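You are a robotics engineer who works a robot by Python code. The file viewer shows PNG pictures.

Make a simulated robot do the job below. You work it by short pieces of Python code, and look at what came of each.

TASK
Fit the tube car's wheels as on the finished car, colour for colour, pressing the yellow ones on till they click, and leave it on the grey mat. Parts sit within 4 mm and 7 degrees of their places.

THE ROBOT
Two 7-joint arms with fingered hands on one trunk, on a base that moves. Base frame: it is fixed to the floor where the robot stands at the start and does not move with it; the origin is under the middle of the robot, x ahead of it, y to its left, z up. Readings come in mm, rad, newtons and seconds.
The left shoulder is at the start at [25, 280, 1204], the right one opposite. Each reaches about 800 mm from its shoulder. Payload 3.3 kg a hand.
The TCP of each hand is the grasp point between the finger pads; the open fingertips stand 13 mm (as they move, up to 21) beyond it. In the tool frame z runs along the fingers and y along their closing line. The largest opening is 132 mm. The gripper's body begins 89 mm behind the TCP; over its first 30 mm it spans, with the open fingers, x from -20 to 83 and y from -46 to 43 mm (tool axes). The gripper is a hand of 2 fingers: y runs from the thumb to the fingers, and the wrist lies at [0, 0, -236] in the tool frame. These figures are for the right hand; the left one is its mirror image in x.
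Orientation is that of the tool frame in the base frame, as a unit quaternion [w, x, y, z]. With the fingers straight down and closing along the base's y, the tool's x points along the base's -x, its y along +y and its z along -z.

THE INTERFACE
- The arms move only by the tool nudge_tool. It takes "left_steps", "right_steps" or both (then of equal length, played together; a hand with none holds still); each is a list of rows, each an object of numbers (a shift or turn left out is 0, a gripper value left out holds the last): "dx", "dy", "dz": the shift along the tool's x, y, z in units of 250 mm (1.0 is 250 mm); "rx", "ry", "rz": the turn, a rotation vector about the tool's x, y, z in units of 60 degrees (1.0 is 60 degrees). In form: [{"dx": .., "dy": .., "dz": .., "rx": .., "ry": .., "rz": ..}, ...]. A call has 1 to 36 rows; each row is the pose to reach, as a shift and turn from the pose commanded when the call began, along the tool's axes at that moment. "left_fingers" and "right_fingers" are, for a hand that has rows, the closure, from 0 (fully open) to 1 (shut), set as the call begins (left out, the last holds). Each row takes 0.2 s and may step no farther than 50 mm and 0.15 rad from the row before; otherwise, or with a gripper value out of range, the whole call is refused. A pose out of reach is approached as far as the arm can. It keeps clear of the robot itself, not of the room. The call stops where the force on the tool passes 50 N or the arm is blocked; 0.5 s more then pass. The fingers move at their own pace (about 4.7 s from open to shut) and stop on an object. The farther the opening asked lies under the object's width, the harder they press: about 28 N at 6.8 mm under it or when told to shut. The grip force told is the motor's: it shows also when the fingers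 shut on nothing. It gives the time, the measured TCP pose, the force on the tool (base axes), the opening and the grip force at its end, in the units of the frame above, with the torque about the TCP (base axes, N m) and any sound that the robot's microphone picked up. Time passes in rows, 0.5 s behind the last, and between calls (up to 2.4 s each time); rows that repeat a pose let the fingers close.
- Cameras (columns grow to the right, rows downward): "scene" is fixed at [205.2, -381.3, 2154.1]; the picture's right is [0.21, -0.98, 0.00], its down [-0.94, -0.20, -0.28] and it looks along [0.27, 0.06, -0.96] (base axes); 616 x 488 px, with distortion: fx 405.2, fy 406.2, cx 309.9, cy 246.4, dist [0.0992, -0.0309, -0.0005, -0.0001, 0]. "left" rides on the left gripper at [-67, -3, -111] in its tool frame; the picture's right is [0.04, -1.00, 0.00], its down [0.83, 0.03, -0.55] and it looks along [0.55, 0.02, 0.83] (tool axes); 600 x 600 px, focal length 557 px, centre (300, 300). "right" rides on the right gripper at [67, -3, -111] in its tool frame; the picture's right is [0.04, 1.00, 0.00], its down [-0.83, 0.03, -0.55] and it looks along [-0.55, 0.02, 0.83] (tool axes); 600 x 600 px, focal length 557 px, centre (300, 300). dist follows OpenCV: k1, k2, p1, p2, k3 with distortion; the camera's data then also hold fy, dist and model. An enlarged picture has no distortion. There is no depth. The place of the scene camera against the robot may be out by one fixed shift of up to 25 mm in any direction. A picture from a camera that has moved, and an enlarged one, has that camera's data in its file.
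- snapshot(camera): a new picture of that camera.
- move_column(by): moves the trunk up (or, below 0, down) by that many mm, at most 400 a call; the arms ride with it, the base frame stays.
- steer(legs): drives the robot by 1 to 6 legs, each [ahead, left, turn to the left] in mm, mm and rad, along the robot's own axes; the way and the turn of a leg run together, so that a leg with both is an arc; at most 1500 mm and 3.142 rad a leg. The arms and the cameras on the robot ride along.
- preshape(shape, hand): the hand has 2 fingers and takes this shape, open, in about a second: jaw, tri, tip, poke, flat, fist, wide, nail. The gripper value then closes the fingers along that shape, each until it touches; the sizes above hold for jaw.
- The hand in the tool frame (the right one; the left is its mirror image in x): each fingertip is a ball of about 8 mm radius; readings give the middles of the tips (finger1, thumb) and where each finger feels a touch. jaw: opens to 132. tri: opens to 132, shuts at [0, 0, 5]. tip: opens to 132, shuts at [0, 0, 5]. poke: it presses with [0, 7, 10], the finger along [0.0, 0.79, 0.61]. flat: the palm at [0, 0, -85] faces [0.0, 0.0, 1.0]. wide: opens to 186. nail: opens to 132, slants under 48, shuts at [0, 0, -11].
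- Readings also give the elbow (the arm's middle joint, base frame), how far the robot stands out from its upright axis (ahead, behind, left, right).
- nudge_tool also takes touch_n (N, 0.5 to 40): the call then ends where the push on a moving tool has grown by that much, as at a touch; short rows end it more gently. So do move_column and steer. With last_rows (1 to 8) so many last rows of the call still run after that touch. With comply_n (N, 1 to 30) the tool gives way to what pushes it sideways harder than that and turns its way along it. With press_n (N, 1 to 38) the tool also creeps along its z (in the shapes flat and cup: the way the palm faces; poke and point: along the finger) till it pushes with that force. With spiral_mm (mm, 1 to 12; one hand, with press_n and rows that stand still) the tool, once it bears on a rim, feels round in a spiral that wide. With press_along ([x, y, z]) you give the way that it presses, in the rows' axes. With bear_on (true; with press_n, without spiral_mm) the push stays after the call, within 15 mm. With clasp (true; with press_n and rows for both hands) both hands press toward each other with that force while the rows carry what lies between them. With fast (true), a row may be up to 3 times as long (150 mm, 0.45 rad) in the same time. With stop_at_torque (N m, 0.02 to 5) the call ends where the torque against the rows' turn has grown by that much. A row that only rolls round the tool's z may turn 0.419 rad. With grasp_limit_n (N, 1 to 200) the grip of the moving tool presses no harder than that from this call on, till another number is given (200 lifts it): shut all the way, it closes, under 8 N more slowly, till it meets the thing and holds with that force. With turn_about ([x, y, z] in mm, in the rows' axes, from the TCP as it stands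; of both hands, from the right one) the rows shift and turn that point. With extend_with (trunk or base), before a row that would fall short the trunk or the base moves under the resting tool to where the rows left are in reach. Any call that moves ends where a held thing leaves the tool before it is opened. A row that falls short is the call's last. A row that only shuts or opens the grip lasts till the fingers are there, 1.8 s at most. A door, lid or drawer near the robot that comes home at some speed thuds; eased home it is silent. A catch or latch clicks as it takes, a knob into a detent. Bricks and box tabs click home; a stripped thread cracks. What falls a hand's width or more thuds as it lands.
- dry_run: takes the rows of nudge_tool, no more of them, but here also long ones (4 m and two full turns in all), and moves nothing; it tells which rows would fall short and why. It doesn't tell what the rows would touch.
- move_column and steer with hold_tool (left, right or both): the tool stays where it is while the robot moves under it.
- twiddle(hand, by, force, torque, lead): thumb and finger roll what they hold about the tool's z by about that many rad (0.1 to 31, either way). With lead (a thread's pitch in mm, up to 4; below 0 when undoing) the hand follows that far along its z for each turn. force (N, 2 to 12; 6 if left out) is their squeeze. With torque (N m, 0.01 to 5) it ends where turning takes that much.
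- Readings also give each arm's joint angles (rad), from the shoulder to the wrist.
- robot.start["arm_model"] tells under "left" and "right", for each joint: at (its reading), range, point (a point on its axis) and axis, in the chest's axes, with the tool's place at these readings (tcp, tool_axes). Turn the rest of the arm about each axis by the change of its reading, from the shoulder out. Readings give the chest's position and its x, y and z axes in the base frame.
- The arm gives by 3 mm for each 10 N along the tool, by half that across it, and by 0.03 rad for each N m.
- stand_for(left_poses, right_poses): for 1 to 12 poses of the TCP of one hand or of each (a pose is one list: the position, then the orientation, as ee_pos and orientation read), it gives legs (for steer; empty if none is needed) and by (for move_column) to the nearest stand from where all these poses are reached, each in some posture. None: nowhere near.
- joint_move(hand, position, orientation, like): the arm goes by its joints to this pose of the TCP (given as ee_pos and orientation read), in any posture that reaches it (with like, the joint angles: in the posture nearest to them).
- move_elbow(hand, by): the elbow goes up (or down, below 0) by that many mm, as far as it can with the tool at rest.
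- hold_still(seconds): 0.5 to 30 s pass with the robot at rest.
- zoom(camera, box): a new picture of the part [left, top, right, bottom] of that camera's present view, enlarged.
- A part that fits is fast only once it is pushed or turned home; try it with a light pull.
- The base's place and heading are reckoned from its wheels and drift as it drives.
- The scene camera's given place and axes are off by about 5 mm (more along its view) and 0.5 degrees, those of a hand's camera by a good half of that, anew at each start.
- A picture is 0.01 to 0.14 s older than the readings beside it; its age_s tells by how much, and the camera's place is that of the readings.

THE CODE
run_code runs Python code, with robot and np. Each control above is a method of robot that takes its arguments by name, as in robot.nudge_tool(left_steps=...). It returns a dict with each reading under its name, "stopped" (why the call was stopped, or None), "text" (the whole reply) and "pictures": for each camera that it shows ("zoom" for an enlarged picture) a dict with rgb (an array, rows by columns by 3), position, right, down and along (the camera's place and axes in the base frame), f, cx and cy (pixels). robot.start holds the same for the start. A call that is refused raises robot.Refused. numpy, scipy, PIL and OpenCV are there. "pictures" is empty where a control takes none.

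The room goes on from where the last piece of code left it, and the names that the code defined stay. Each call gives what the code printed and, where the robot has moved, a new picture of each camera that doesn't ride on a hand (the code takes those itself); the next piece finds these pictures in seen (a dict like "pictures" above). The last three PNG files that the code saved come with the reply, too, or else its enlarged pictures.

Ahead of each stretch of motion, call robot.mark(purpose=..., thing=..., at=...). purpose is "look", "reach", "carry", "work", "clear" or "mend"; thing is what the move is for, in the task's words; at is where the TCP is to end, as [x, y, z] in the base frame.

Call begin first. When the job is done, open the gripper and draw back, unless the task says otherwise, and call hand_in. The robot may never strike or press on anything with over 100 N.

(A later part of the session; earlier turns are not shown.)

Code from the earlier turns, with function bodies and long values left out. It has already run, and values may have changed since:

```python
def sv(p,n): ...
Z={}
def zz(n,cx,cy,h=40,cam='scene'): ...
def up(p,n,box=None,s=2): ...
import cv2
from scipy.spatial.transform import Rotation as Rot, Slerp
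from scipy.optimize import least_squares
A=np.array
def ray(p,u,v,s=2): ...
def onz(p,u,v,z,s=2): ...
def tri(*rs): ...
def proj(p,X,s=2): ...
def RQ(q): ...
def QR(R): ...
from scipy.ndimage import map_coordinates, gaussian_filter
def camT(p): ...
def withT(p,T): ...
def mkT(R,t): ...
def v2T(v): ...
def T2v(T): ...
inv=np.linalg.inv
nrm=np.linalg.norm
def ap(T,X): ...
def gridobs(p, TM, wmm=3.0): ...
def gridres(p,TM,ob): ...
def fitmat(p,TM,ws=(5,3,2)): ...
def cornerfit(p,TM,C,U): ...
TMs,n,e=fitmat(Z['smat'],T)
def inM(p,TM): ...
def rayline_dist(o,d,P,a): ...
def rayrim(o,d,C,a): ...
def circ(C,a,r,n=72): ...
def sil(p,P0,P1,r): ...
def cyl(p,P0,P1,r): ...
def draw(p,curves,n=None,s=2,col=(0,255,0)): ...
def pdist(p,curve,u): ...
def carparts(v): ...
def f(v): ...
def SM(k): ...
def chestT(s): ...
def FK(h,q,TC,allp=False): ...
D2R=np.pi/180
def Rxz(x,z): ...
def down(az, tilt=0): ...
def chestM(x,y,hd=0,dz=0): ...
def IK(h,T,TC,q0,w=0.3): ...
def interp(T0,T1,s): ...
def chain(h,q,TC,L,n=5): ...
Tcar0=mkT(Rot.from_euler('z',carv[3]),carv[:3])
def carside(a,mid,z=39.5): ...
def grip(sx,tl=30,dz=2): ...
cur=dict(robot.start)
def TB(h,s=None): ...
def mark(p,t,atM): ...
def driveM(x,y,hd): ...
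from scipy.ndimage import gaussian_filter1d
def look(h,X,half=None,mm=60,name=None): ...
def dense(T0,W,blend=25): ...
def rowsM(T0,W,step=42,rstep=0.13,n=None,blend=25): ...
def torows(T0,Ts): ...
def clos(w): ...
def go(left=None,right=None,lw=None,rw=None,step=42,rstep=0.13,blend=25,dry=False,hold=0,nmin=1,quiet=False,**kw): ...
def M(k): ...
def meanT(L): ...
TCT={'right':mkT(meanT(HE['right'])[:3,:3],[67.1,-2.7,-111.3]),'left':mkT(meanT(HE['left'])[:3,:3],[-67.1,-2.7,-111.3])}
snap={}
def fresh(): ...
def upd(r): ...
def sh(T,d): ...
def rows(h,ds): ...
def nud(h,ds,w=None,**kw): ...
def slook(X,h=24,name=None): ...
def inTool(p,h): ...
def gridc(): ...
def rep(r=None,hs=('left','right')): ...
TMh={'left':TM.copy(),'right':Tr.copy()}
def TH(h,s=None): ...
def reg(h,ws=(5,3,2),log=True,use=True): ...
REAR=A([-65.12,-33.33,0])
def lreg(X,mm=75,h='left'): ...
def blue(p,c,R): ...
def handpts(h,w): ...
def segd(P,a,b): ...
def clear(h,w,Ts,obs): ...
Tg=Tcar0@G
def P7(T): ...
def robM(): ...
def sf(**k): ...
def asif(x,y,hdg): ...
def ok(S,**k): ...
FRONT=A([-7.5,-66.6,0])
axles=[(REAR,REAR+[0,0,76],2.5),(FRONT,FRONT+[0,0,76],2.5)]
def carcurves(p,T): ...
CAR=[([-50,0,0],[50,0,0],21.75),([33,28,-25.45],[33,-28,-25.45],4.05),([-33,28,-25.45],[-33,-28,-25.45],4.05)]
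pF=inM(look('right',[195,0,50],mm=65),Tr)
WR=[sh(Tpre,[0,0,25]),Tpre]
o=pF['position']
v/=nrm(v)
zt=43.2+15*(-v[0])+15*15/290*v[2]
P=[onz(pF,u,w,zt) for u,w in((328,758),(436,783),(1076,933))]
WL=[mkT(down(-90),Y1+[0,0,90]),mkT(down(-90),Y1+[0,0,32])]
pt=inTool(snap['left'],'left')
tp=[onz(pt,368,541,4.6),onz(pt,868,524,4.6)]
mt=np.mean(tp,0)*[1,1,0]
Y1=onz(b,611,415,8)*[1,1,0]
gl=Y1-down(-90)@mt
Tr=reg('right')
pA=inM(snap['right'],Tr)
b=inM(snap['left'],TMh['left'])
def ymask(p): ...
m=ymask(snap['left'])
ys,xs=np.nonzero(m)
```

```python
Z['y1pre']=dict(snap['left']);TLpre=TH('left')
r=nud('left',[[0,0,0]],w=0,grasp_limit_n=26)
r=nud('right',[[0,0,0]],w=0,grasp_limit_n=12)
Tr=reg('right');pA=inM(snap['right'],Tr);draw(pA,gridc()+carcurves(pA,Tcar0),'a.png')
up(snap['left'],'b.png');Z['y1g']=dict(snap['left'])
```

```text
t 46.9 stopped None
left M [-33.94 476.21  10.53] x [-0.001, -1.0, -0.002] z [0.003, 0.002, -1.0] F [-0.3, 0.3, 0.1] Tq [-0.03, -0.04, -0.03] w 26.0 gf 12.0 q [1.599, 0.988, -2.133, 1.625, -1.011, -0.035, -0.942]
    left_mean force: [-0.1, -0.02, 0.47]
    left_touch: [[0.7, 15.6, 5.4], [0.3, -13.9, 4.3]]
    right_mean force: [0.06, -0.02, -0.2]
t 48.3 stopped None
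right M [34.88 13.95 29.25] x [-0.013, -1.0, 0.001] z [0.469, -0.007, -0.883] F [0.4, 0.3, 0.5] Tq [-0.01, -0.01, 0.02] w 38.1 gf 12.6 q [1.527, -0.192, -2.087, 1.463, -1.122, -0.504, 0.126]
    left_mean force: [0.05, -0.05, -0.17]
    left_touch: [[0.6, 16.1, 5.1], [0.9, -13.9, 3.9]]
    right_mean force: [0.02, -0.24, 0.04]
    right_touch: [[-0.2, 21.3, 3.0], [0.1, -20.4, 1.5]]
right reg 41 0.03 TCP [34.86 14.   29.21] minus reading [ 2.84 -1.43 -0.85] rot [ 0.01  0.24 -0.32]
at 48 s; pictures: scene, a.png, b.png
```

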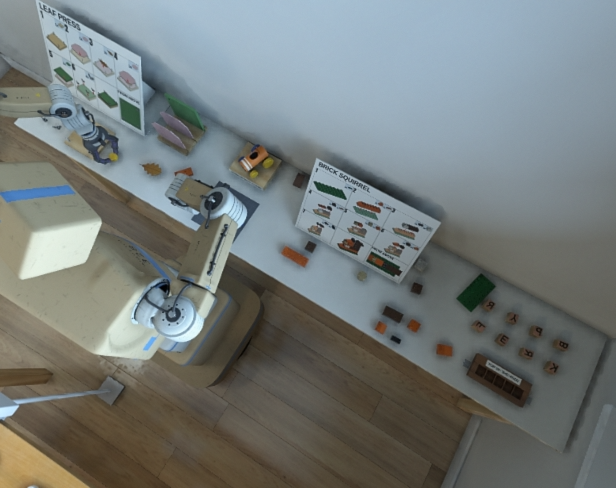

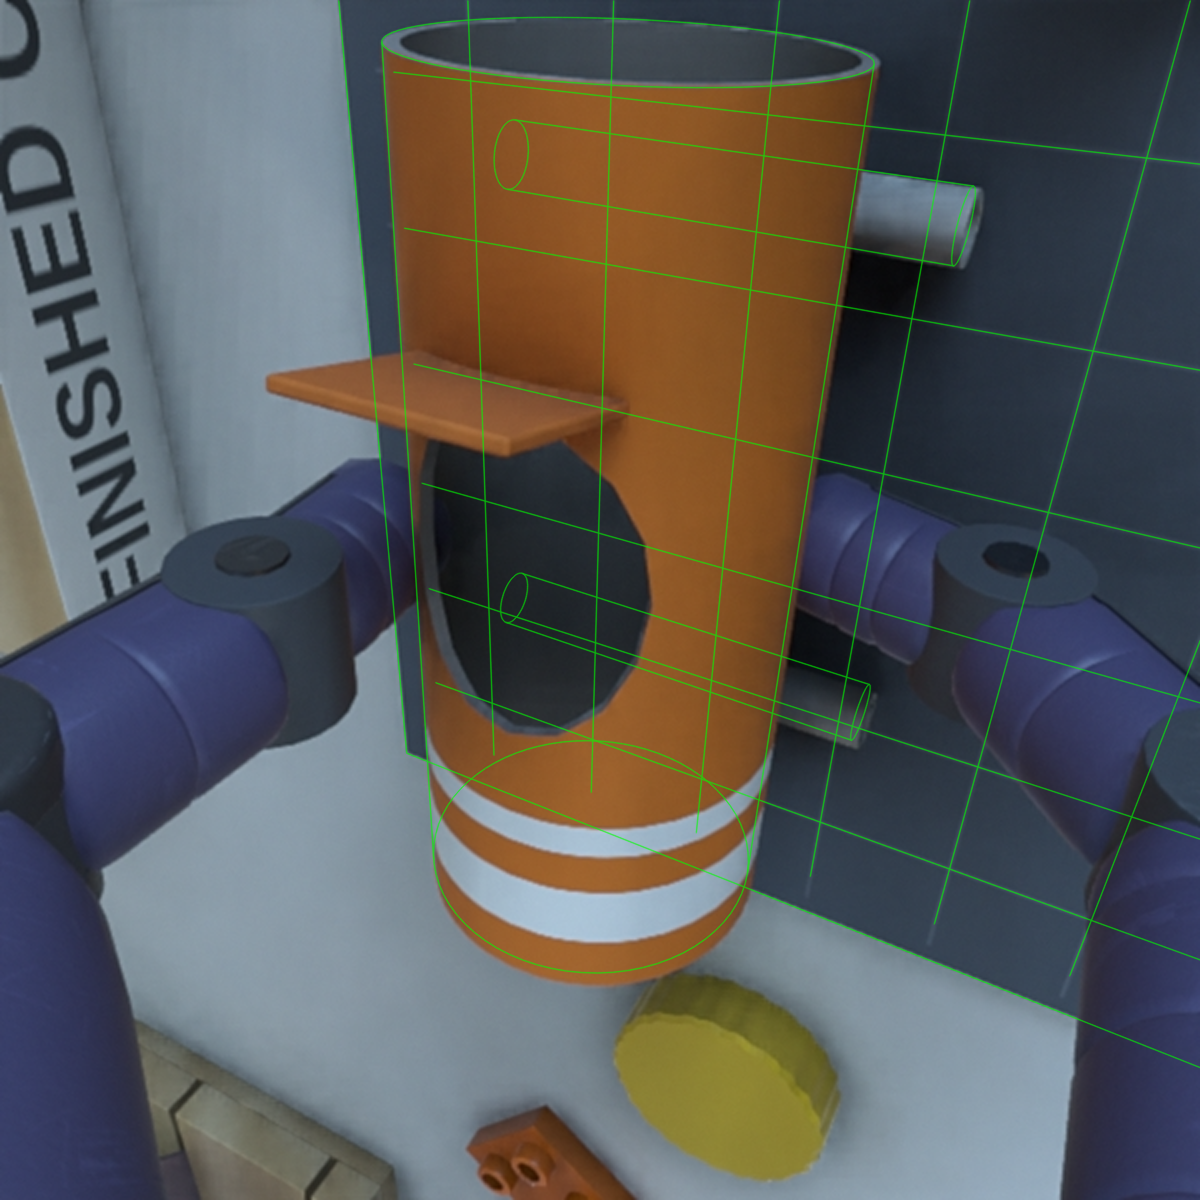

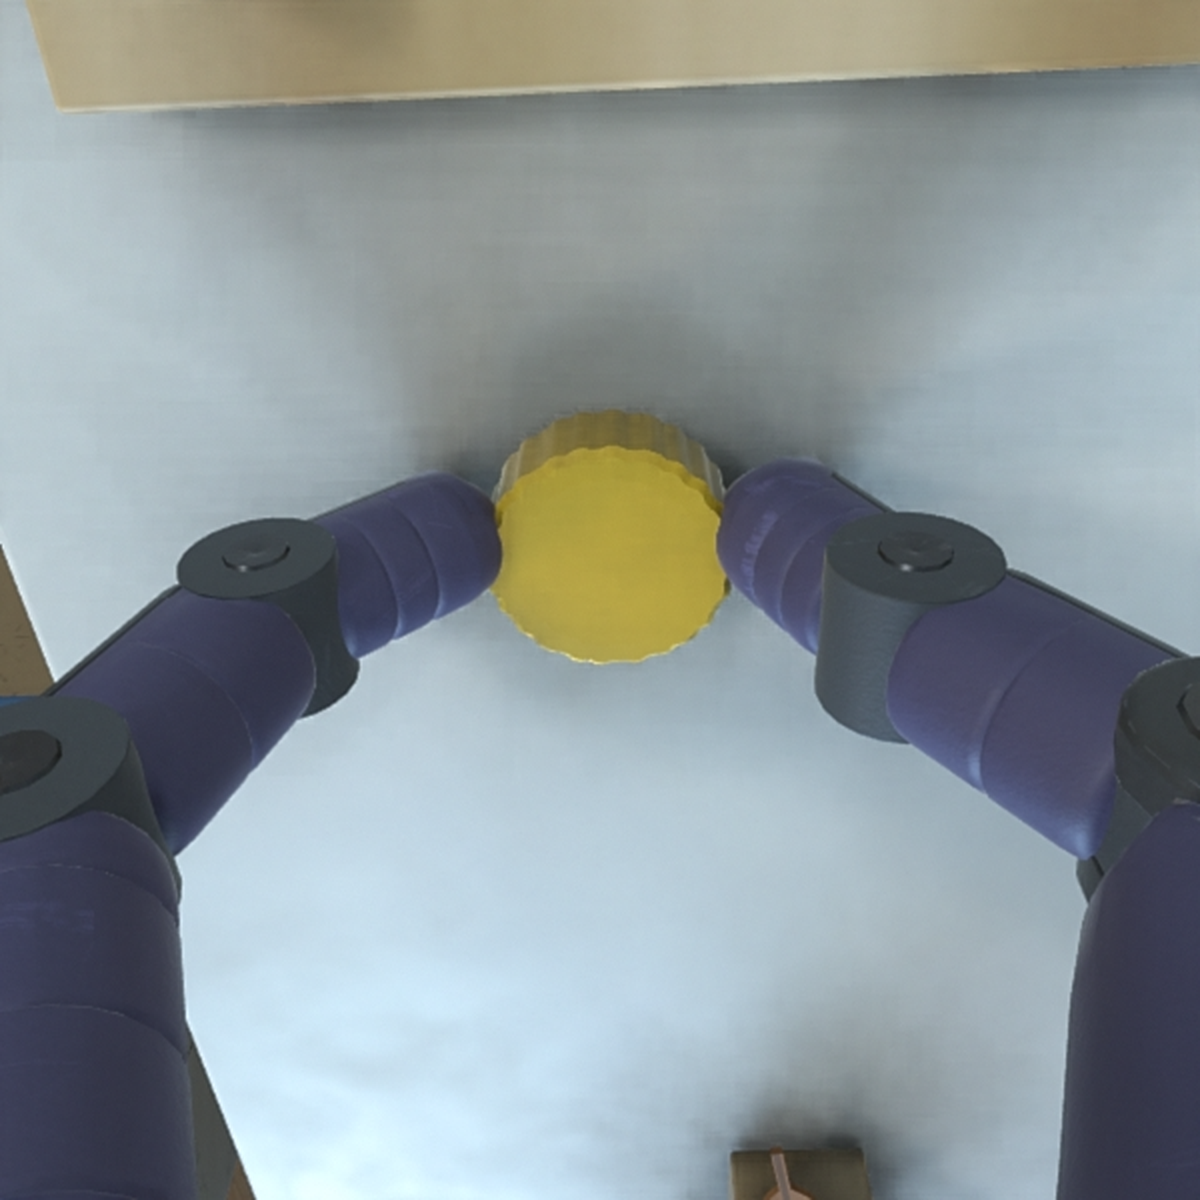

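```python
G1=inv(sh(Tcar0,[0,0,1]))@TH('right');print(G1)
mid=(REAR+FRONT)/2;aa=-np.arctan2(*(FRONT-REAR)[[1,0]])/D2R
STAND=(-398,-110,-10);S=asif(*STAND)
Tobs=mkT(down(-122),[12,32,135])
WR=[sh(TH('right'),[0,5,75]),S@carside(aa,mid,140)@G1]
WL=[sh(TH('left'),[0,0,80]),S@sh(Tobs,[0,20,10])]
print(WR[-1][:3,3],WL[-1][:3,3])
n=len(rowsM(TH('right'),WR));TR=rowsM(TH('right'),WR,n=n);TL=rowsM(TH('left'),WL,n=n)
print(clear('right',42,TR,axles))
def cardist(T,obs):
    P=ap(T,[[x,0,0] for x in(-50,-25,0,25,50)]);Q=ap(T,[[x,y,-25] for x in(33,-33) for y in(-28,0,28)])
    return min(min(segd(P,a,b).min()-22-r,segd(Q,a,b).min()-4-r) for a,b,r in obs)
print(A([cardist(T@inv(G1),axles) for T in TR]).round())
def handhand(Tl,wl,Tr,wr=42):
    a=handpts('left',wl);b=handpts('right',wr);return (nrm(ap(Tl,a[:,:3])[:,None]-ap(Tr,b[:,:3])[None],axis=2)-a[:,3][:,None]-b[:,3][None]).min()
print(A([handhand(a,30,b) for a,b in zip(TL,TR)]).round())
go(left=WL,right=WR,dry=True)
go(left=WL+[S@mkT(down(-165),FRONT+[0,0,z]) for z in(120,78)],right=WR+[S@carside(aa,mid,39)@G1],dry=True)
print(handhand(mkT(down(-165),FRONT+[0,0,80]),44,carside(aa,mid,39)@G1),handhand(mkT(down(-75),REAR+[0,0,80]),54,carside(aa,mid,39)@G1))
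```

```text
[[-1.   -0.   -0.    3.4 ]
 [-0.    0.88 -0.47 -0.82]
 [ 0.   -0.47 -0.88 -1.37]
 [ 0.    0.    0.    1.  ]]
[-55.17 139.97 139.18] [-19.99 272.55 145.  ]
[42. 47. 65. 74. 83. 92. 99. 96. 94. 93. 93. 95. 93. 88. 84. 82. 83. 86. 92. 97. 98.]
[ 25.  27.  33.  33.  36.  41.  45.  44.  47.  53.  62.  73.  85.  97. 111. 124. 136. 145. 150. 152. 152.]
[351. 349. 349. 351. 354. 354. 347. 328. 306. 285. 265. 246. 228. 210. 192. 172. 153. 135. 117. 104.  98.]
21 every row is in reach
left fingertips at the last pose, as now bent (base frame): [[720.0, 309.0, 904.0], [750.0, 282.0, 905.0]]
right fingertips at the last pose, as now bent (base frame): [[667.0, 194.0, 924.0], [651.0, 175.0, 879.0]]
23 every row is in reach
left fingertips at the last pose, as now bent (base frame): [[693.0, 203.0, 837.0], [696.0, 162.0, 838.0]]
right fingertips at the last pose, as now bent (base frame): [[668.0, 194.0, 823.0], [651.0, 175.0, 778.0]]
15.029336087459754 18.853146992326153
at 48 s; pictures: scene
```

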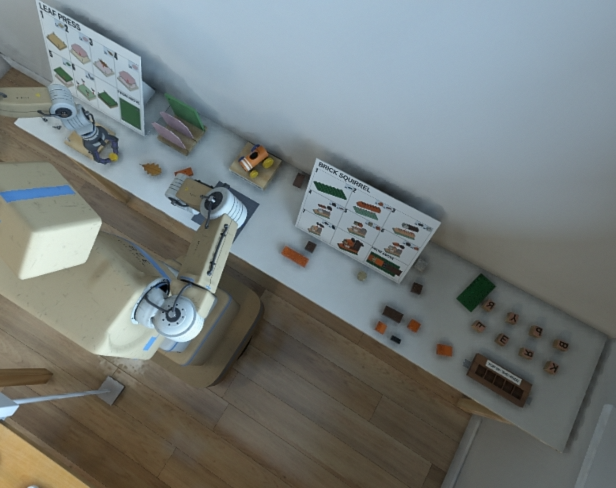

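```python
mark('carry','tube car',(carside(aa,mid,112)@G1)[:3,3])
r=go(left=WL,right=WR)
assert r['stopped'] is None and cur['right_grip_width']>34 and cur['left_grip_width']>22
r=driveM(*STAND);rep(r);print(robM())
up(snap['right'],'a.png');up(snap['left'],'b.png');up(slook(mid+[0,0,90],30),'c.png')
```

```text
rows 21
t 53.7 stopped None
left M [-21.95 273.55 145.27] x [-0.373, -0.928, 0.001] z [-0.002, -0.001, -1.0] F [-0.8, 0.3, -0.5] Tq [-0.03, -0.03, 0.02] w 25.8 gf 12.2 q [1.883, 0.527, -1.955, 1.904, -1.269, 0.157, -0.6]
right M [-54.69 140.19 140.36] x [-0.938, 0.347, -0.006] z [0.31, 0.828, -0.467] F [0.4, 0.3, 0.7] Tq [0.01, 0.02, 0.0] w 38.1 gf 12.0 q [0.846, 0.393, -1.407, 1.983, -0.353, -0.579, 1.03]
    left_touch: [[0.7, 15.5, 5.6], [1.1, -13.8, 3.8]]
    right_touch: [[-0.3, 21.2, 3.4], [-0.7, -20.7, 1.9]]
t 55.4 stopped None
left M [  8.79  51.53 145.34] x [-0.531, -0.847, -0.001] z [-0.001, 0.001, -1.0] F [0.5, 0.6, -0.4] Tq [-0.01, -0.03, 0.0] w 25.8 gf 11.4 q [1.881, 0.525, -1.955, 1.904, -1.269, 0.157, -0.599]
right M [-45.9  -73.05 140.3 ] x [-0.862, 0.506, -0.0] z [0.448, 0.763, -0.466] F [0.2, 0.1, -0.5] Tq [0.01, 0.0, 0.0] w 38.1 gf 12.0 q [0.846, 0.391, -1.405, 1.981, -0.354, -0.574, 1.033]
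    left_touch: [[0.9, 15.5, 4.6], [0.6, -14.3, 4.1]]
    right_touch: [[-0.3, 20.9, 3.2], [0.6, -21.2, 2.1]]
(array([-398.96, -105.96]), np.float64(-10.131912985915909))
at 55 s; pictures: scene, a.png, b.png, c.png
```

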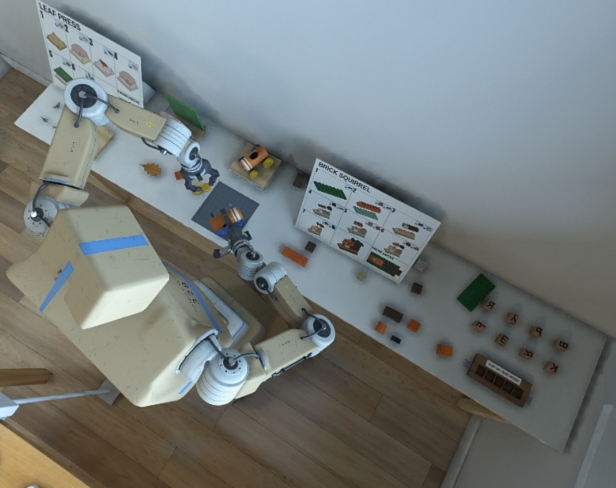

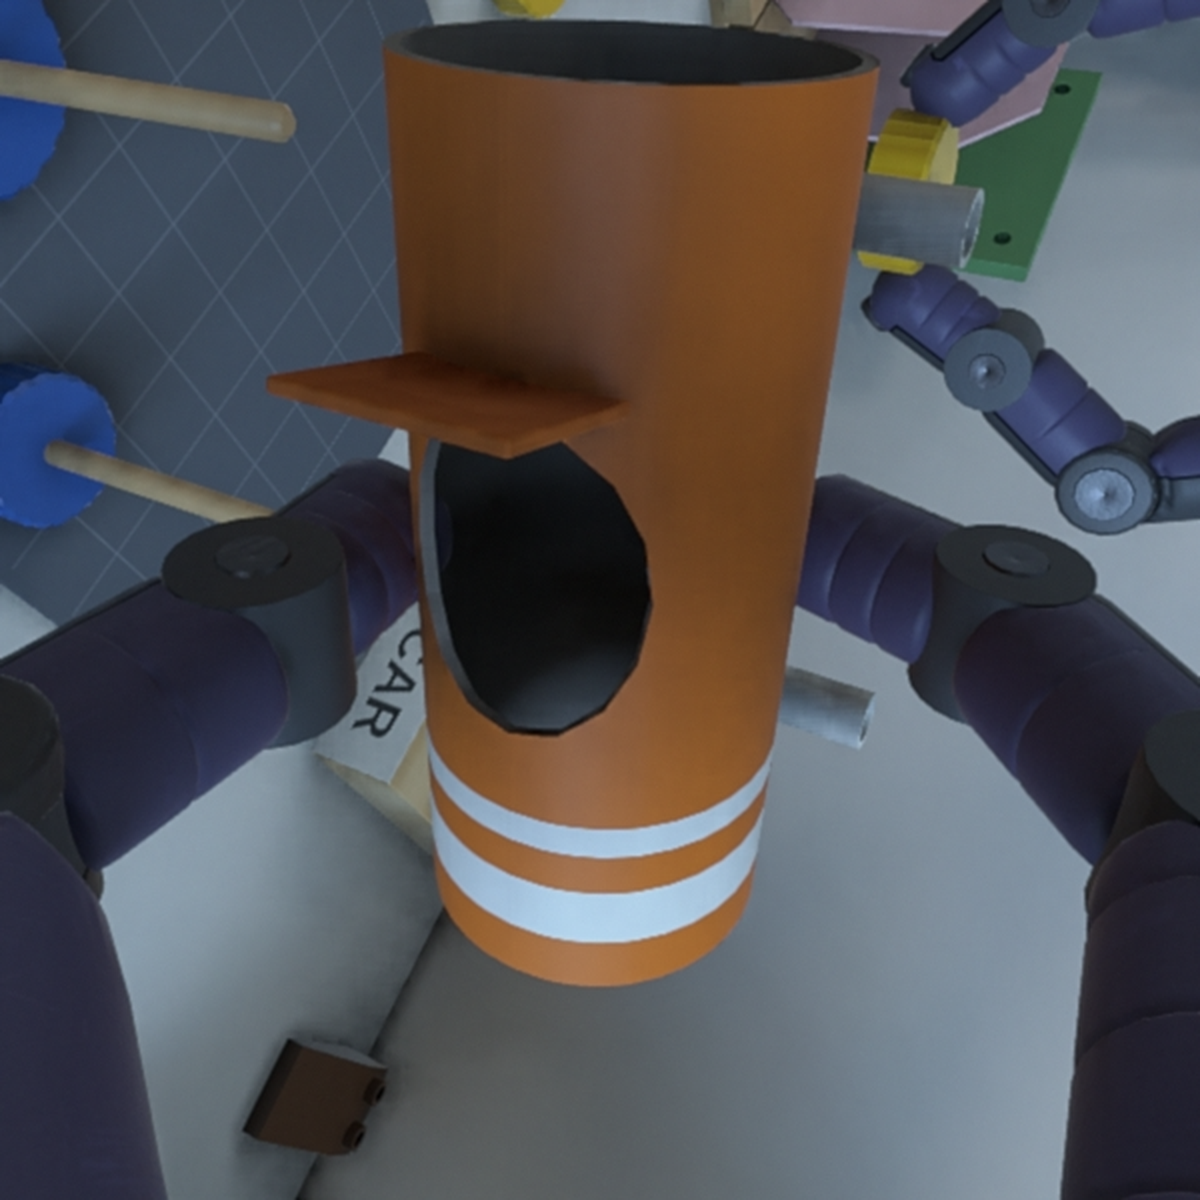

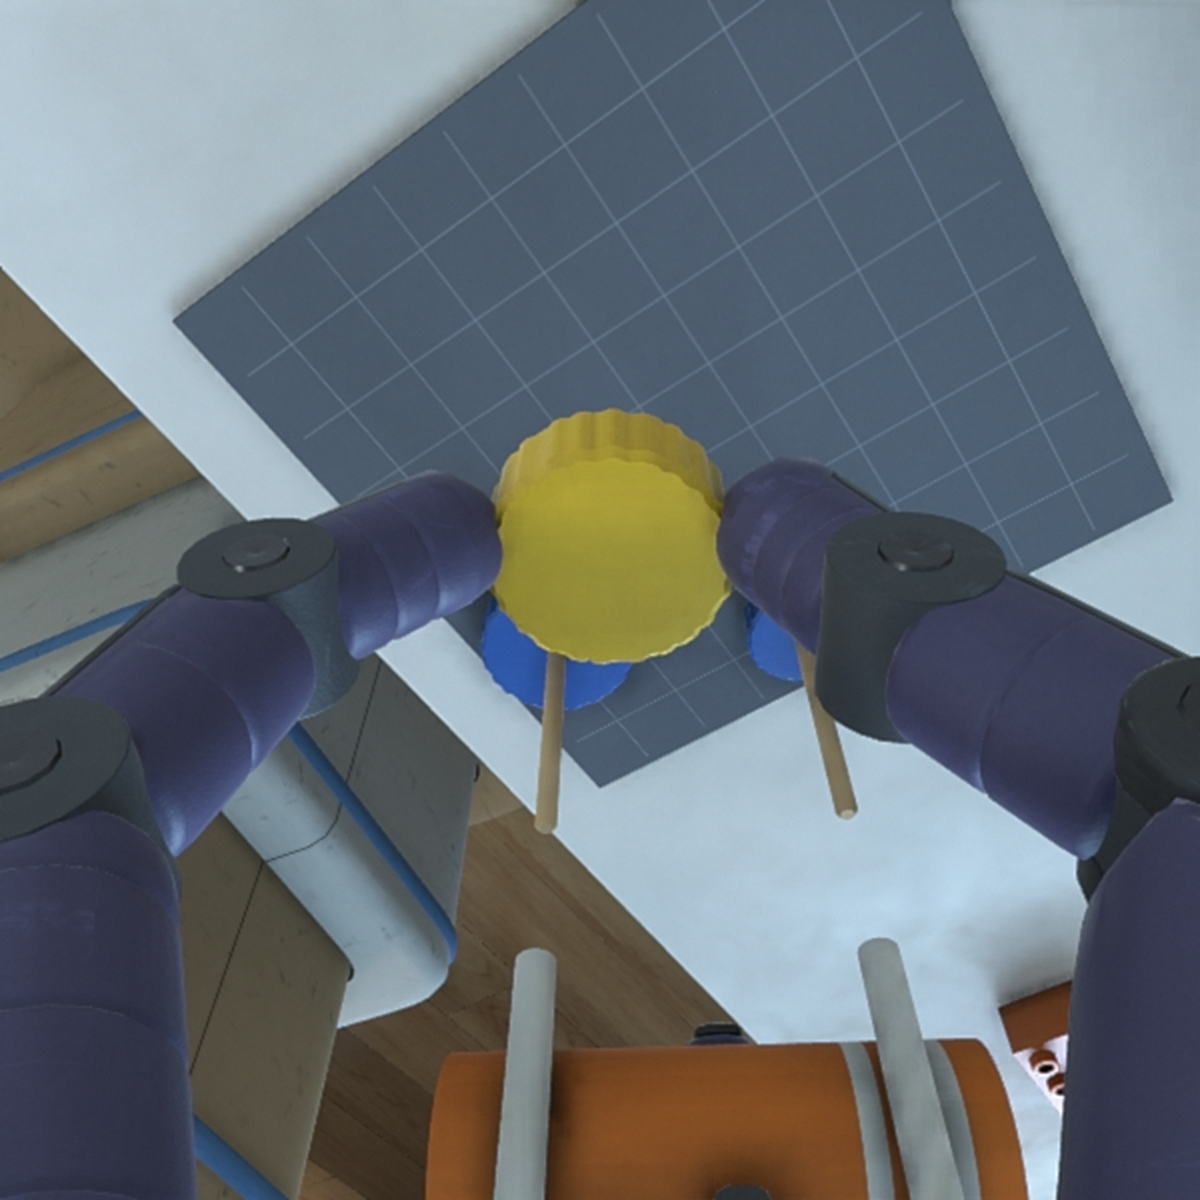

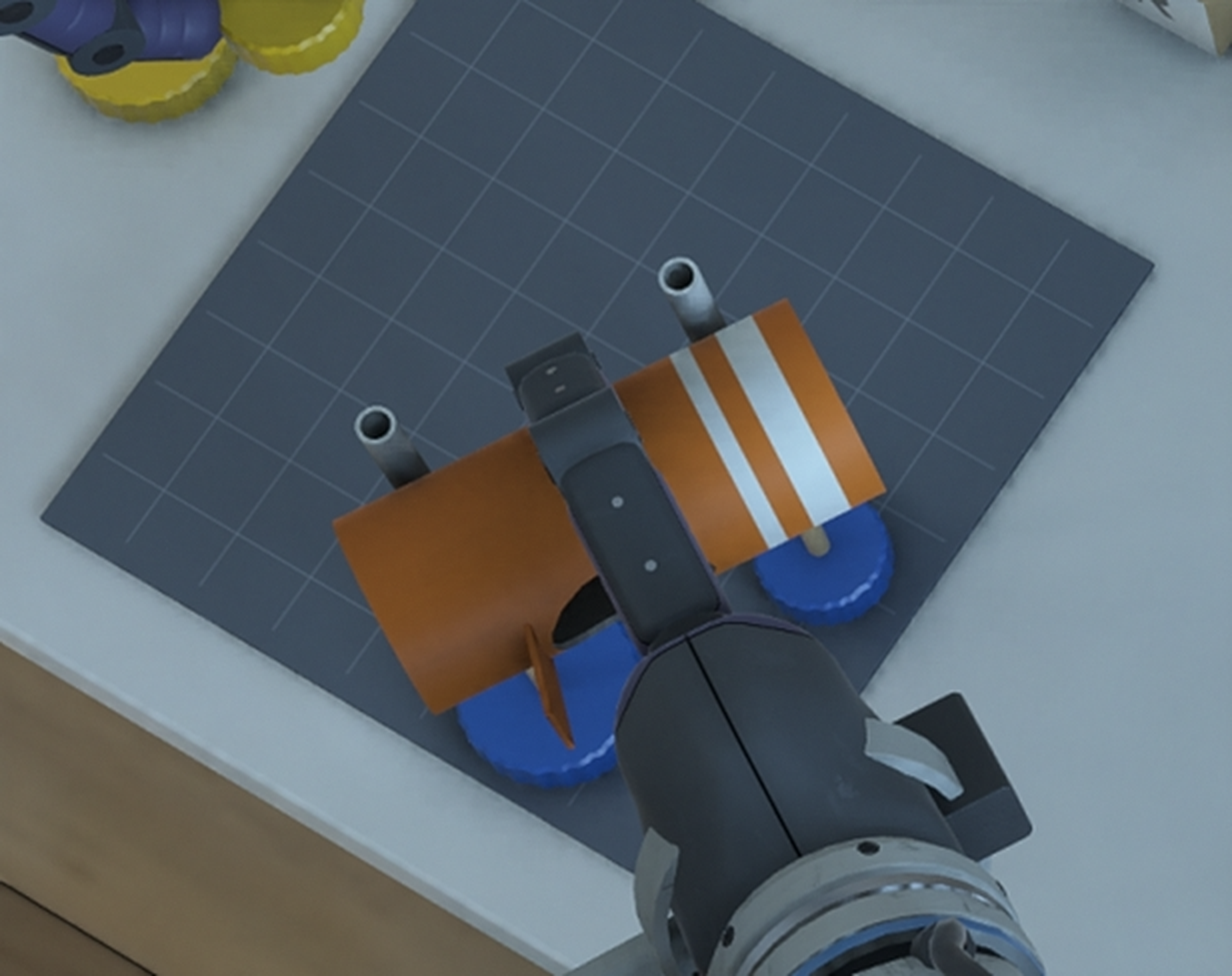

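```python
def edgesamples(p,cyls,spheres=None,stepmm=2.0):
    o=p['position'];S=[]
    for k,(a,b,r) in enumerate(cyls):
        a=A(a,float);b=A(b,float);L=nrm(b-a);ax=(b-a)/L
        for l in sil(p,a,b,r):
            for s in np.arange(1.5,L-1,stepmm): S.append((l[0]+ax*s,ax,k))
        for c,sg in((a,-1),(b,1)):
            for X in circ(c,ax,r,max(16,int(2*np.pi*r/stepmm)))[:-1]:
                n=(X-c)/r;v=o-X
                if (n@v>0)!=(sg*ax@v>0): S.append((X,np.cross(ax,n),k))
    X=A([s[0] for s in S]);D=A([s[1] for s in S]);K=A([s[2] for s in S]);ok=np.ones(len(X),bool)
    V=o-X;V/=nrm(V,axis=1)[:,None];ts=np.arange(0,110,1.0);P=X[:,None]+V[:,None]*ts[None,:,None]
    for k,(a,b,r) in enumerate(cyls):
        a=A(a,float);b=A(b,float);L=nrm(b-a);ax=(b-a)/L;s=(P-a)@ax;d=nrm(P-a-s[...,None]*ax,axis=2)
        ok&=~(((s>-1)&(s<L+1)&(d<r+1)).any(1)&(K!=k))
    if spheres is not None:
        for c in spheres:
            t=((c[:3]-X)*V).sum(1);ok&=~((t>0)&(t<nrm(o-X,axis=1)-30)&(nrm(X+t[:,None]*V-c[:3],axis=1)<c[3]+1))
    return X[ok],D[ok],K[ok]
def edgeobs(p,X,D,wmm):
    g=gaussian_filter(np.asarray(p['rgb']).astype(float),(0.7,0.7,0));H,W=g.shape[:2];out=[]
    for i,(x,dd) in enumerate(zip(X,D)):
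        z=(x-p['position'])@p['along'];u=proj(p,x,1);d=proj(p,x+dd*0.1,1)-u;d/=nrm(d);n=A([-d[1],d[0]]);w=max(3,wmm*p['f']/z)
        if not(w+2<u[0]<W-w-2 and w+2<u[1]<H-w-2):continue
        s=np.arange(-w,w,0.25);P=u[None,None]+s[:,None,None]*n+A([-1,0,1])[None,:,None]*d-0.5
        prf=np.stack([map_coordinates(g[...,c],[P[...,1],P[...,0]],order=1).mean(1) for c in range(3)],1)
        gr=nrm(gaussian_filter1d(prf,2,axis=0,order=1,mode='nearest'),axis=1)*4;j=gr.argmax()
        if gr[j]<3 or j<3 or j>len(s)-4:continue
        out.append((x,dd,u+n*s[j]))
    return [A([o[i] for o in out]) for i in range(3)]
def hsph(h,w):
    H=handpts(h,w)[:-2];return np.c_[ap(TH(h),H[:,:3]),H[:,3]]
def fitobj(views,T,model,ws=(2.5,1.5,0.8,0.6),sph=None,extra=(),prior=1e-3):
    for w in ws:
        cy=[(ap(T,a),ap(T,b),r) for a,b,r in model];obs=[]
        for p in views:
            X,D,K=edgesamples(p,cy+list(extra),sph);m=K<len(cy);ob=edgeobs(p,X[m],D[m],w)
            if len(ob[0]): obs.append((p,[ap(inv(T),ob[0]),ob[1]@T[:3,:3],ob[2]],((T[:3,3]-p['position'])@p['along'])/p['f']))
        f=lambda v:np.concatenate([gridres(p,T@v2T(v),ob)*s for p,ob,s in obs]+[v[:3]*1e-3,v[3:]*30*prior])
        r=least_squares(f,np.zeros(6),loss='cauchy',f_scale=max(0.12,w/6),x_scale=[1,1,1,.02,.02,.02]);T=T@v2T(r.x)
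    print('fit',[(len(ob[0]),round(float(np.median(abs(gridres(p,T,ob)*s))),2)) for p,ob,s in obs])
    return T
T=cornerfit(snap['left'],TMh['left'],[[-90,90,0],[-90,-90,0],[90,-90,0]],A([[173,321],[600,787],[1172,500]]))
T,n,e=fitmat(snap['left'],T);print(T2v(T)*[1,1,1,57.3,57.3,57.3],n,e)
TM=mkT(Rot.from_euler('z',T2v(T)[5]),[T[0,3],T[1,3],763]);TMh={'left':TM.copy(),'right':TM.copy()}
Tl=reg('left');Tr=reg('right',ws=(7,5,3,2))
def sview(X,h=24):
    return inM(slook(X,h),TMs)
def views3(X,mm=65):
    return [inM(look('left',X,mm=mm),Tl),inM(snap['right'],Tr),sview(X)]
Tc=inv(Tr)@camT(snap['right'])@inv(TCT['right'])@inv(G1)
V=views3(mid+[0,0,110]);sph=np.r_[hsph('left',28),hsph('right',40)]
def repcar(T):
    print('car c',T[:3,3],'left axis',T[:3,1].round(3).tolist(),'front end',ap(T,[33,-28,-25.45])-FRONT,'rear end',ap(T,[-33,-28,-25.45])-REAR)
repcar(Tc)
T1=fitobj(V[1:2],Tc,CAR,sph=sph);repcar(T1)
T2=fitobj([V[0],V[2]],T1,CAR,sph=sph);repcar(T2)
Tc=fitobj(V,T1,CAR,sph=sph);repcar(Tc)
for p,n in zip(V,'abc'):draw(p,carcurves(p,Tc)+blue(p,FRONT,15)+blue(p,REAR,21),n+'.png')
```

```text
[662.76  29.54 764.66  -0.24  -0.2  -20.36] 235 0.03358945541756797
left reg 235 0.03 TCP [  7.82  51.68 144.16] minus reading [ 0.6  -0.51 -1.5 ] rot [0.2  0.24 0.  ]
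right reg 131 0.02 TCP [-46.25 -72.27 139.48] minus reading [ 2.82 -0.44 -1.68] rot [ 0.2   0.1  -0.12]
car c [-49.87 -71.74 140.3 ] left axis [-0.0, -0.007, 1.0] front end [ -1.03   0.33 112.35] rear end [ -0.35   0.44 112.58]
fit [(193, 0.06)]
car c [-50.07 -71.86 141.31] left axis [-0.013, -0.005, 1.0] front end [ -0.84  -0.16 113.86] rear end [  0.1    0.38 113.32]
fit [(122, 0.05), (207, 0.08)]
car c [-50.2  -72.04 141.52] left axis [-0.006, 0.0, 1.0] front end [ -1.17  -0.34 113.78] rear end [ -0.36  -0.01 113.42]
fit [(122, 0.05), (190, 0.06), (208, 0.08)]
car c [-50.19 -72.04 141.46] left axis [-0.007, -0.001, 1.0] front end [ -1.14  -0.3  113.75] rear end [ -0.33   0.02 113.39]
at 55 s; pictures: a.png, b.png, c.png
```

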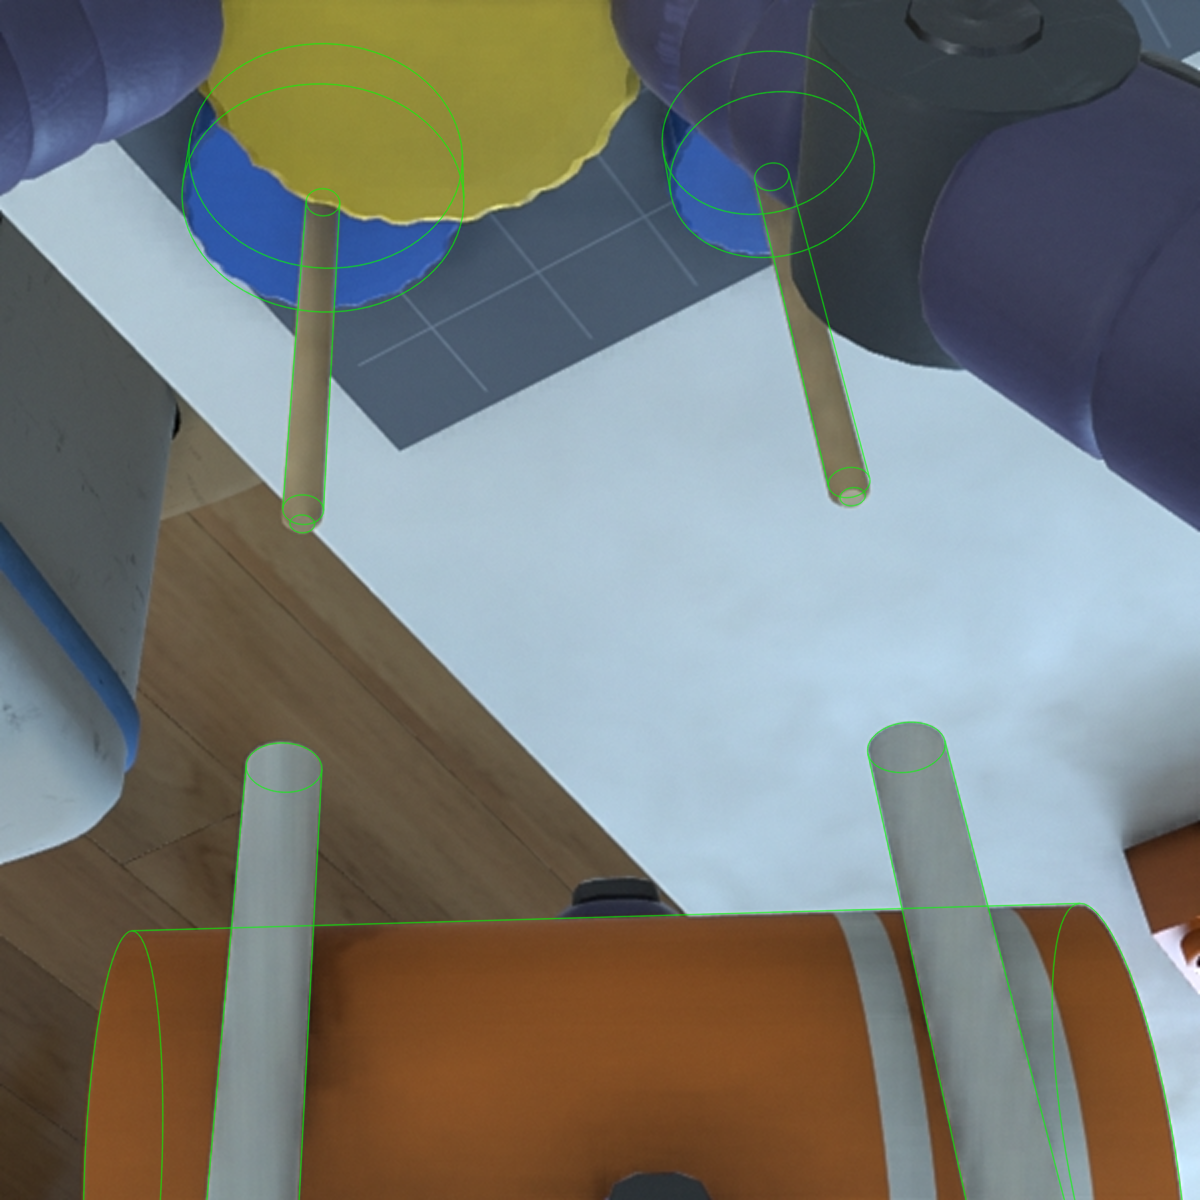

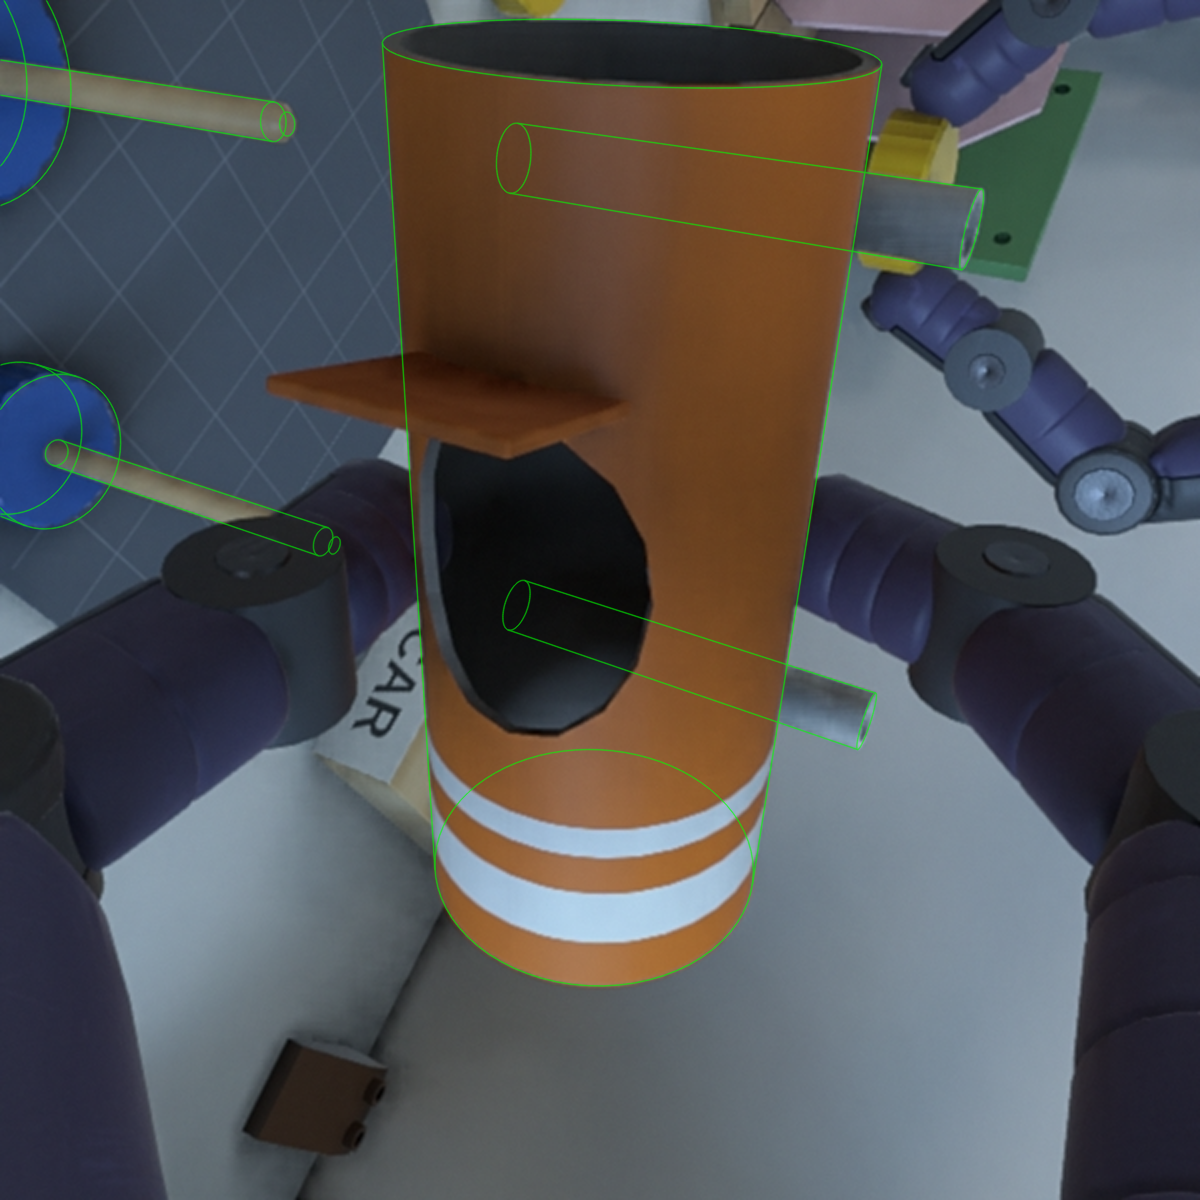

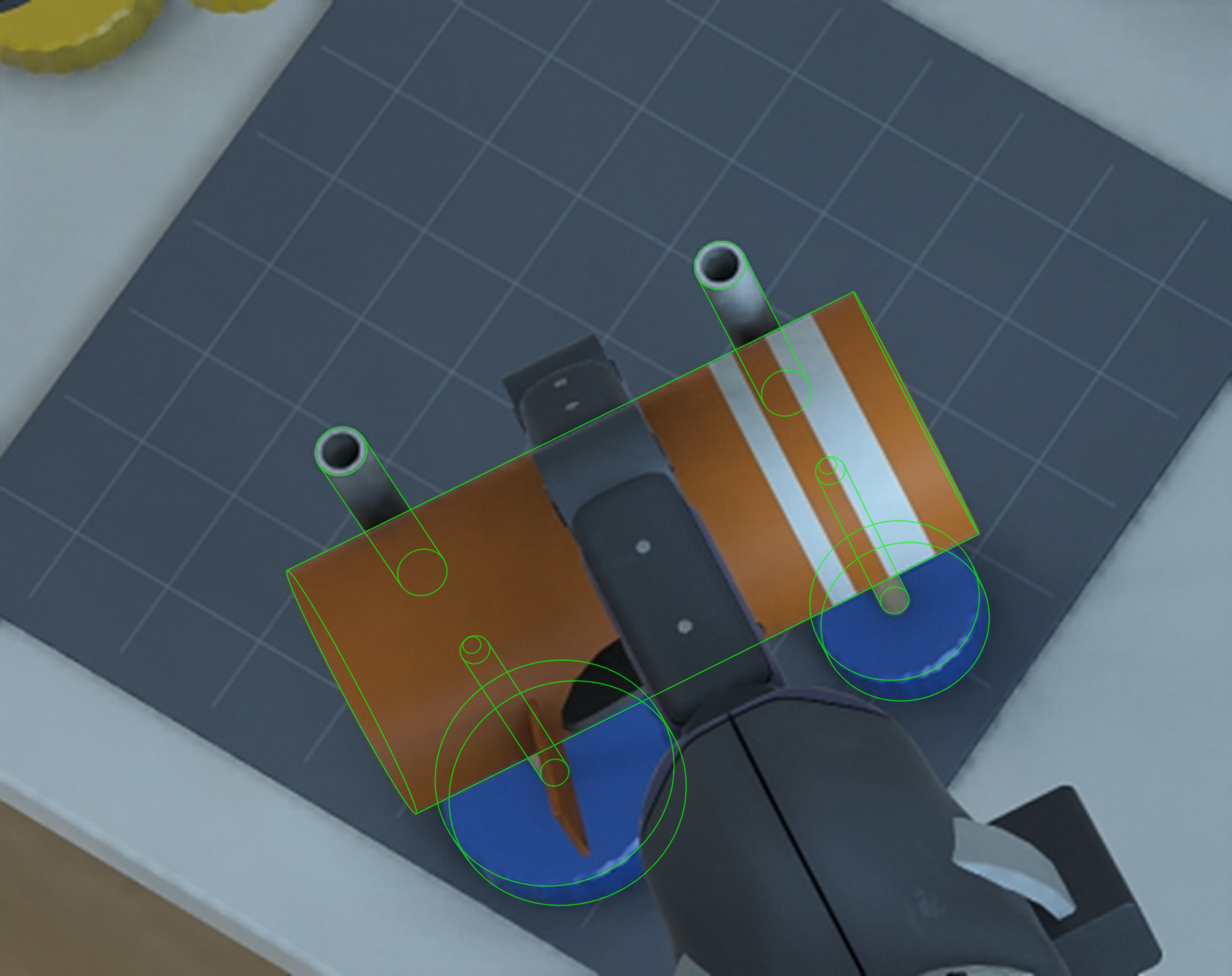

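```python
def measure(Tguess=None,z=None):
    global Tl,Tr,V,Tc,G1
    Tl=reg('left');Tr=reg('right')
    Tg_=TH('right')@inv(G1) if Tguess is None else Tguess
    V=views3(mid+[0,0,Tg_[2,3]-10],mm=60);sph=np.r_[hsph('left',28),hsph('right',40)]
    Tc=fitobj([V[0],V[2]],Tg_,CAR,sph=sph);repcar(Tc)
    G1=inv(Tc)@TH('right')
    for p,n in zip(V,'abc'):draw(p,carcurves(p,Tc)+blue(p,FRONT,15)+blue(p,REAR,21),n+'.png')
G1=inv(Tc)@TH('right');CarInCam=inv(camT(V[1]))@Tc
FRONT=A([-7.65,-66.55,0]);REAR=A([-65.2,-33.3,0]);mid=(REAR+FRONT)/2;aa=-np.arctan2(*(FRONT-REAR)[[1,0]])/D2R
go(right=[carside(aa,mid,108.5)@G1],step=12,hold=1)
measure()
```

```text
rows 5
t 57.3 stopped None
right M [-45.42 -71.98 105.88] x [-0.869, 0.495, -0.0] z [0.437, 0.768, -0.468] F [-0.5, 0.4, 0.5] Tq [-0.01, 0.04, 0.0] w 37.8 gf 12.4 q [0.782, 0.387, -1.433, 1.885, -0.276, -0.494, 0.916]
    left_touch: [[0.6, 15.1, 4.0], [0.3, -14.7, 4.2]]
    right_touch: [[0.0, 20.6, 3.3], [-0.2, -20.5, 2.0]]
left reg 234 0.04 TCP [  7.82  53.05 144.06] minus reading [ 0.21 -0.65 -1.32] rot [0.2  0.13 0.01]
right reg 70 0.11 TCP [-45.17 -71.67 106.7 ] minus reading [ 3.07 -0.13 -0.86] rot [ 0.28  0.08 -0.02]
fit [(213, 0.05), (206, 0.08)]
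car c [-48.75 -71.07 108.21] left axis [-0.006, 0.001, 1.0] front end [ 0.38  0.95 80.46] rear end [ 0.81  0.77 80.09]
at 57 s; pictures: scene, a.png, b.png, c.png
```

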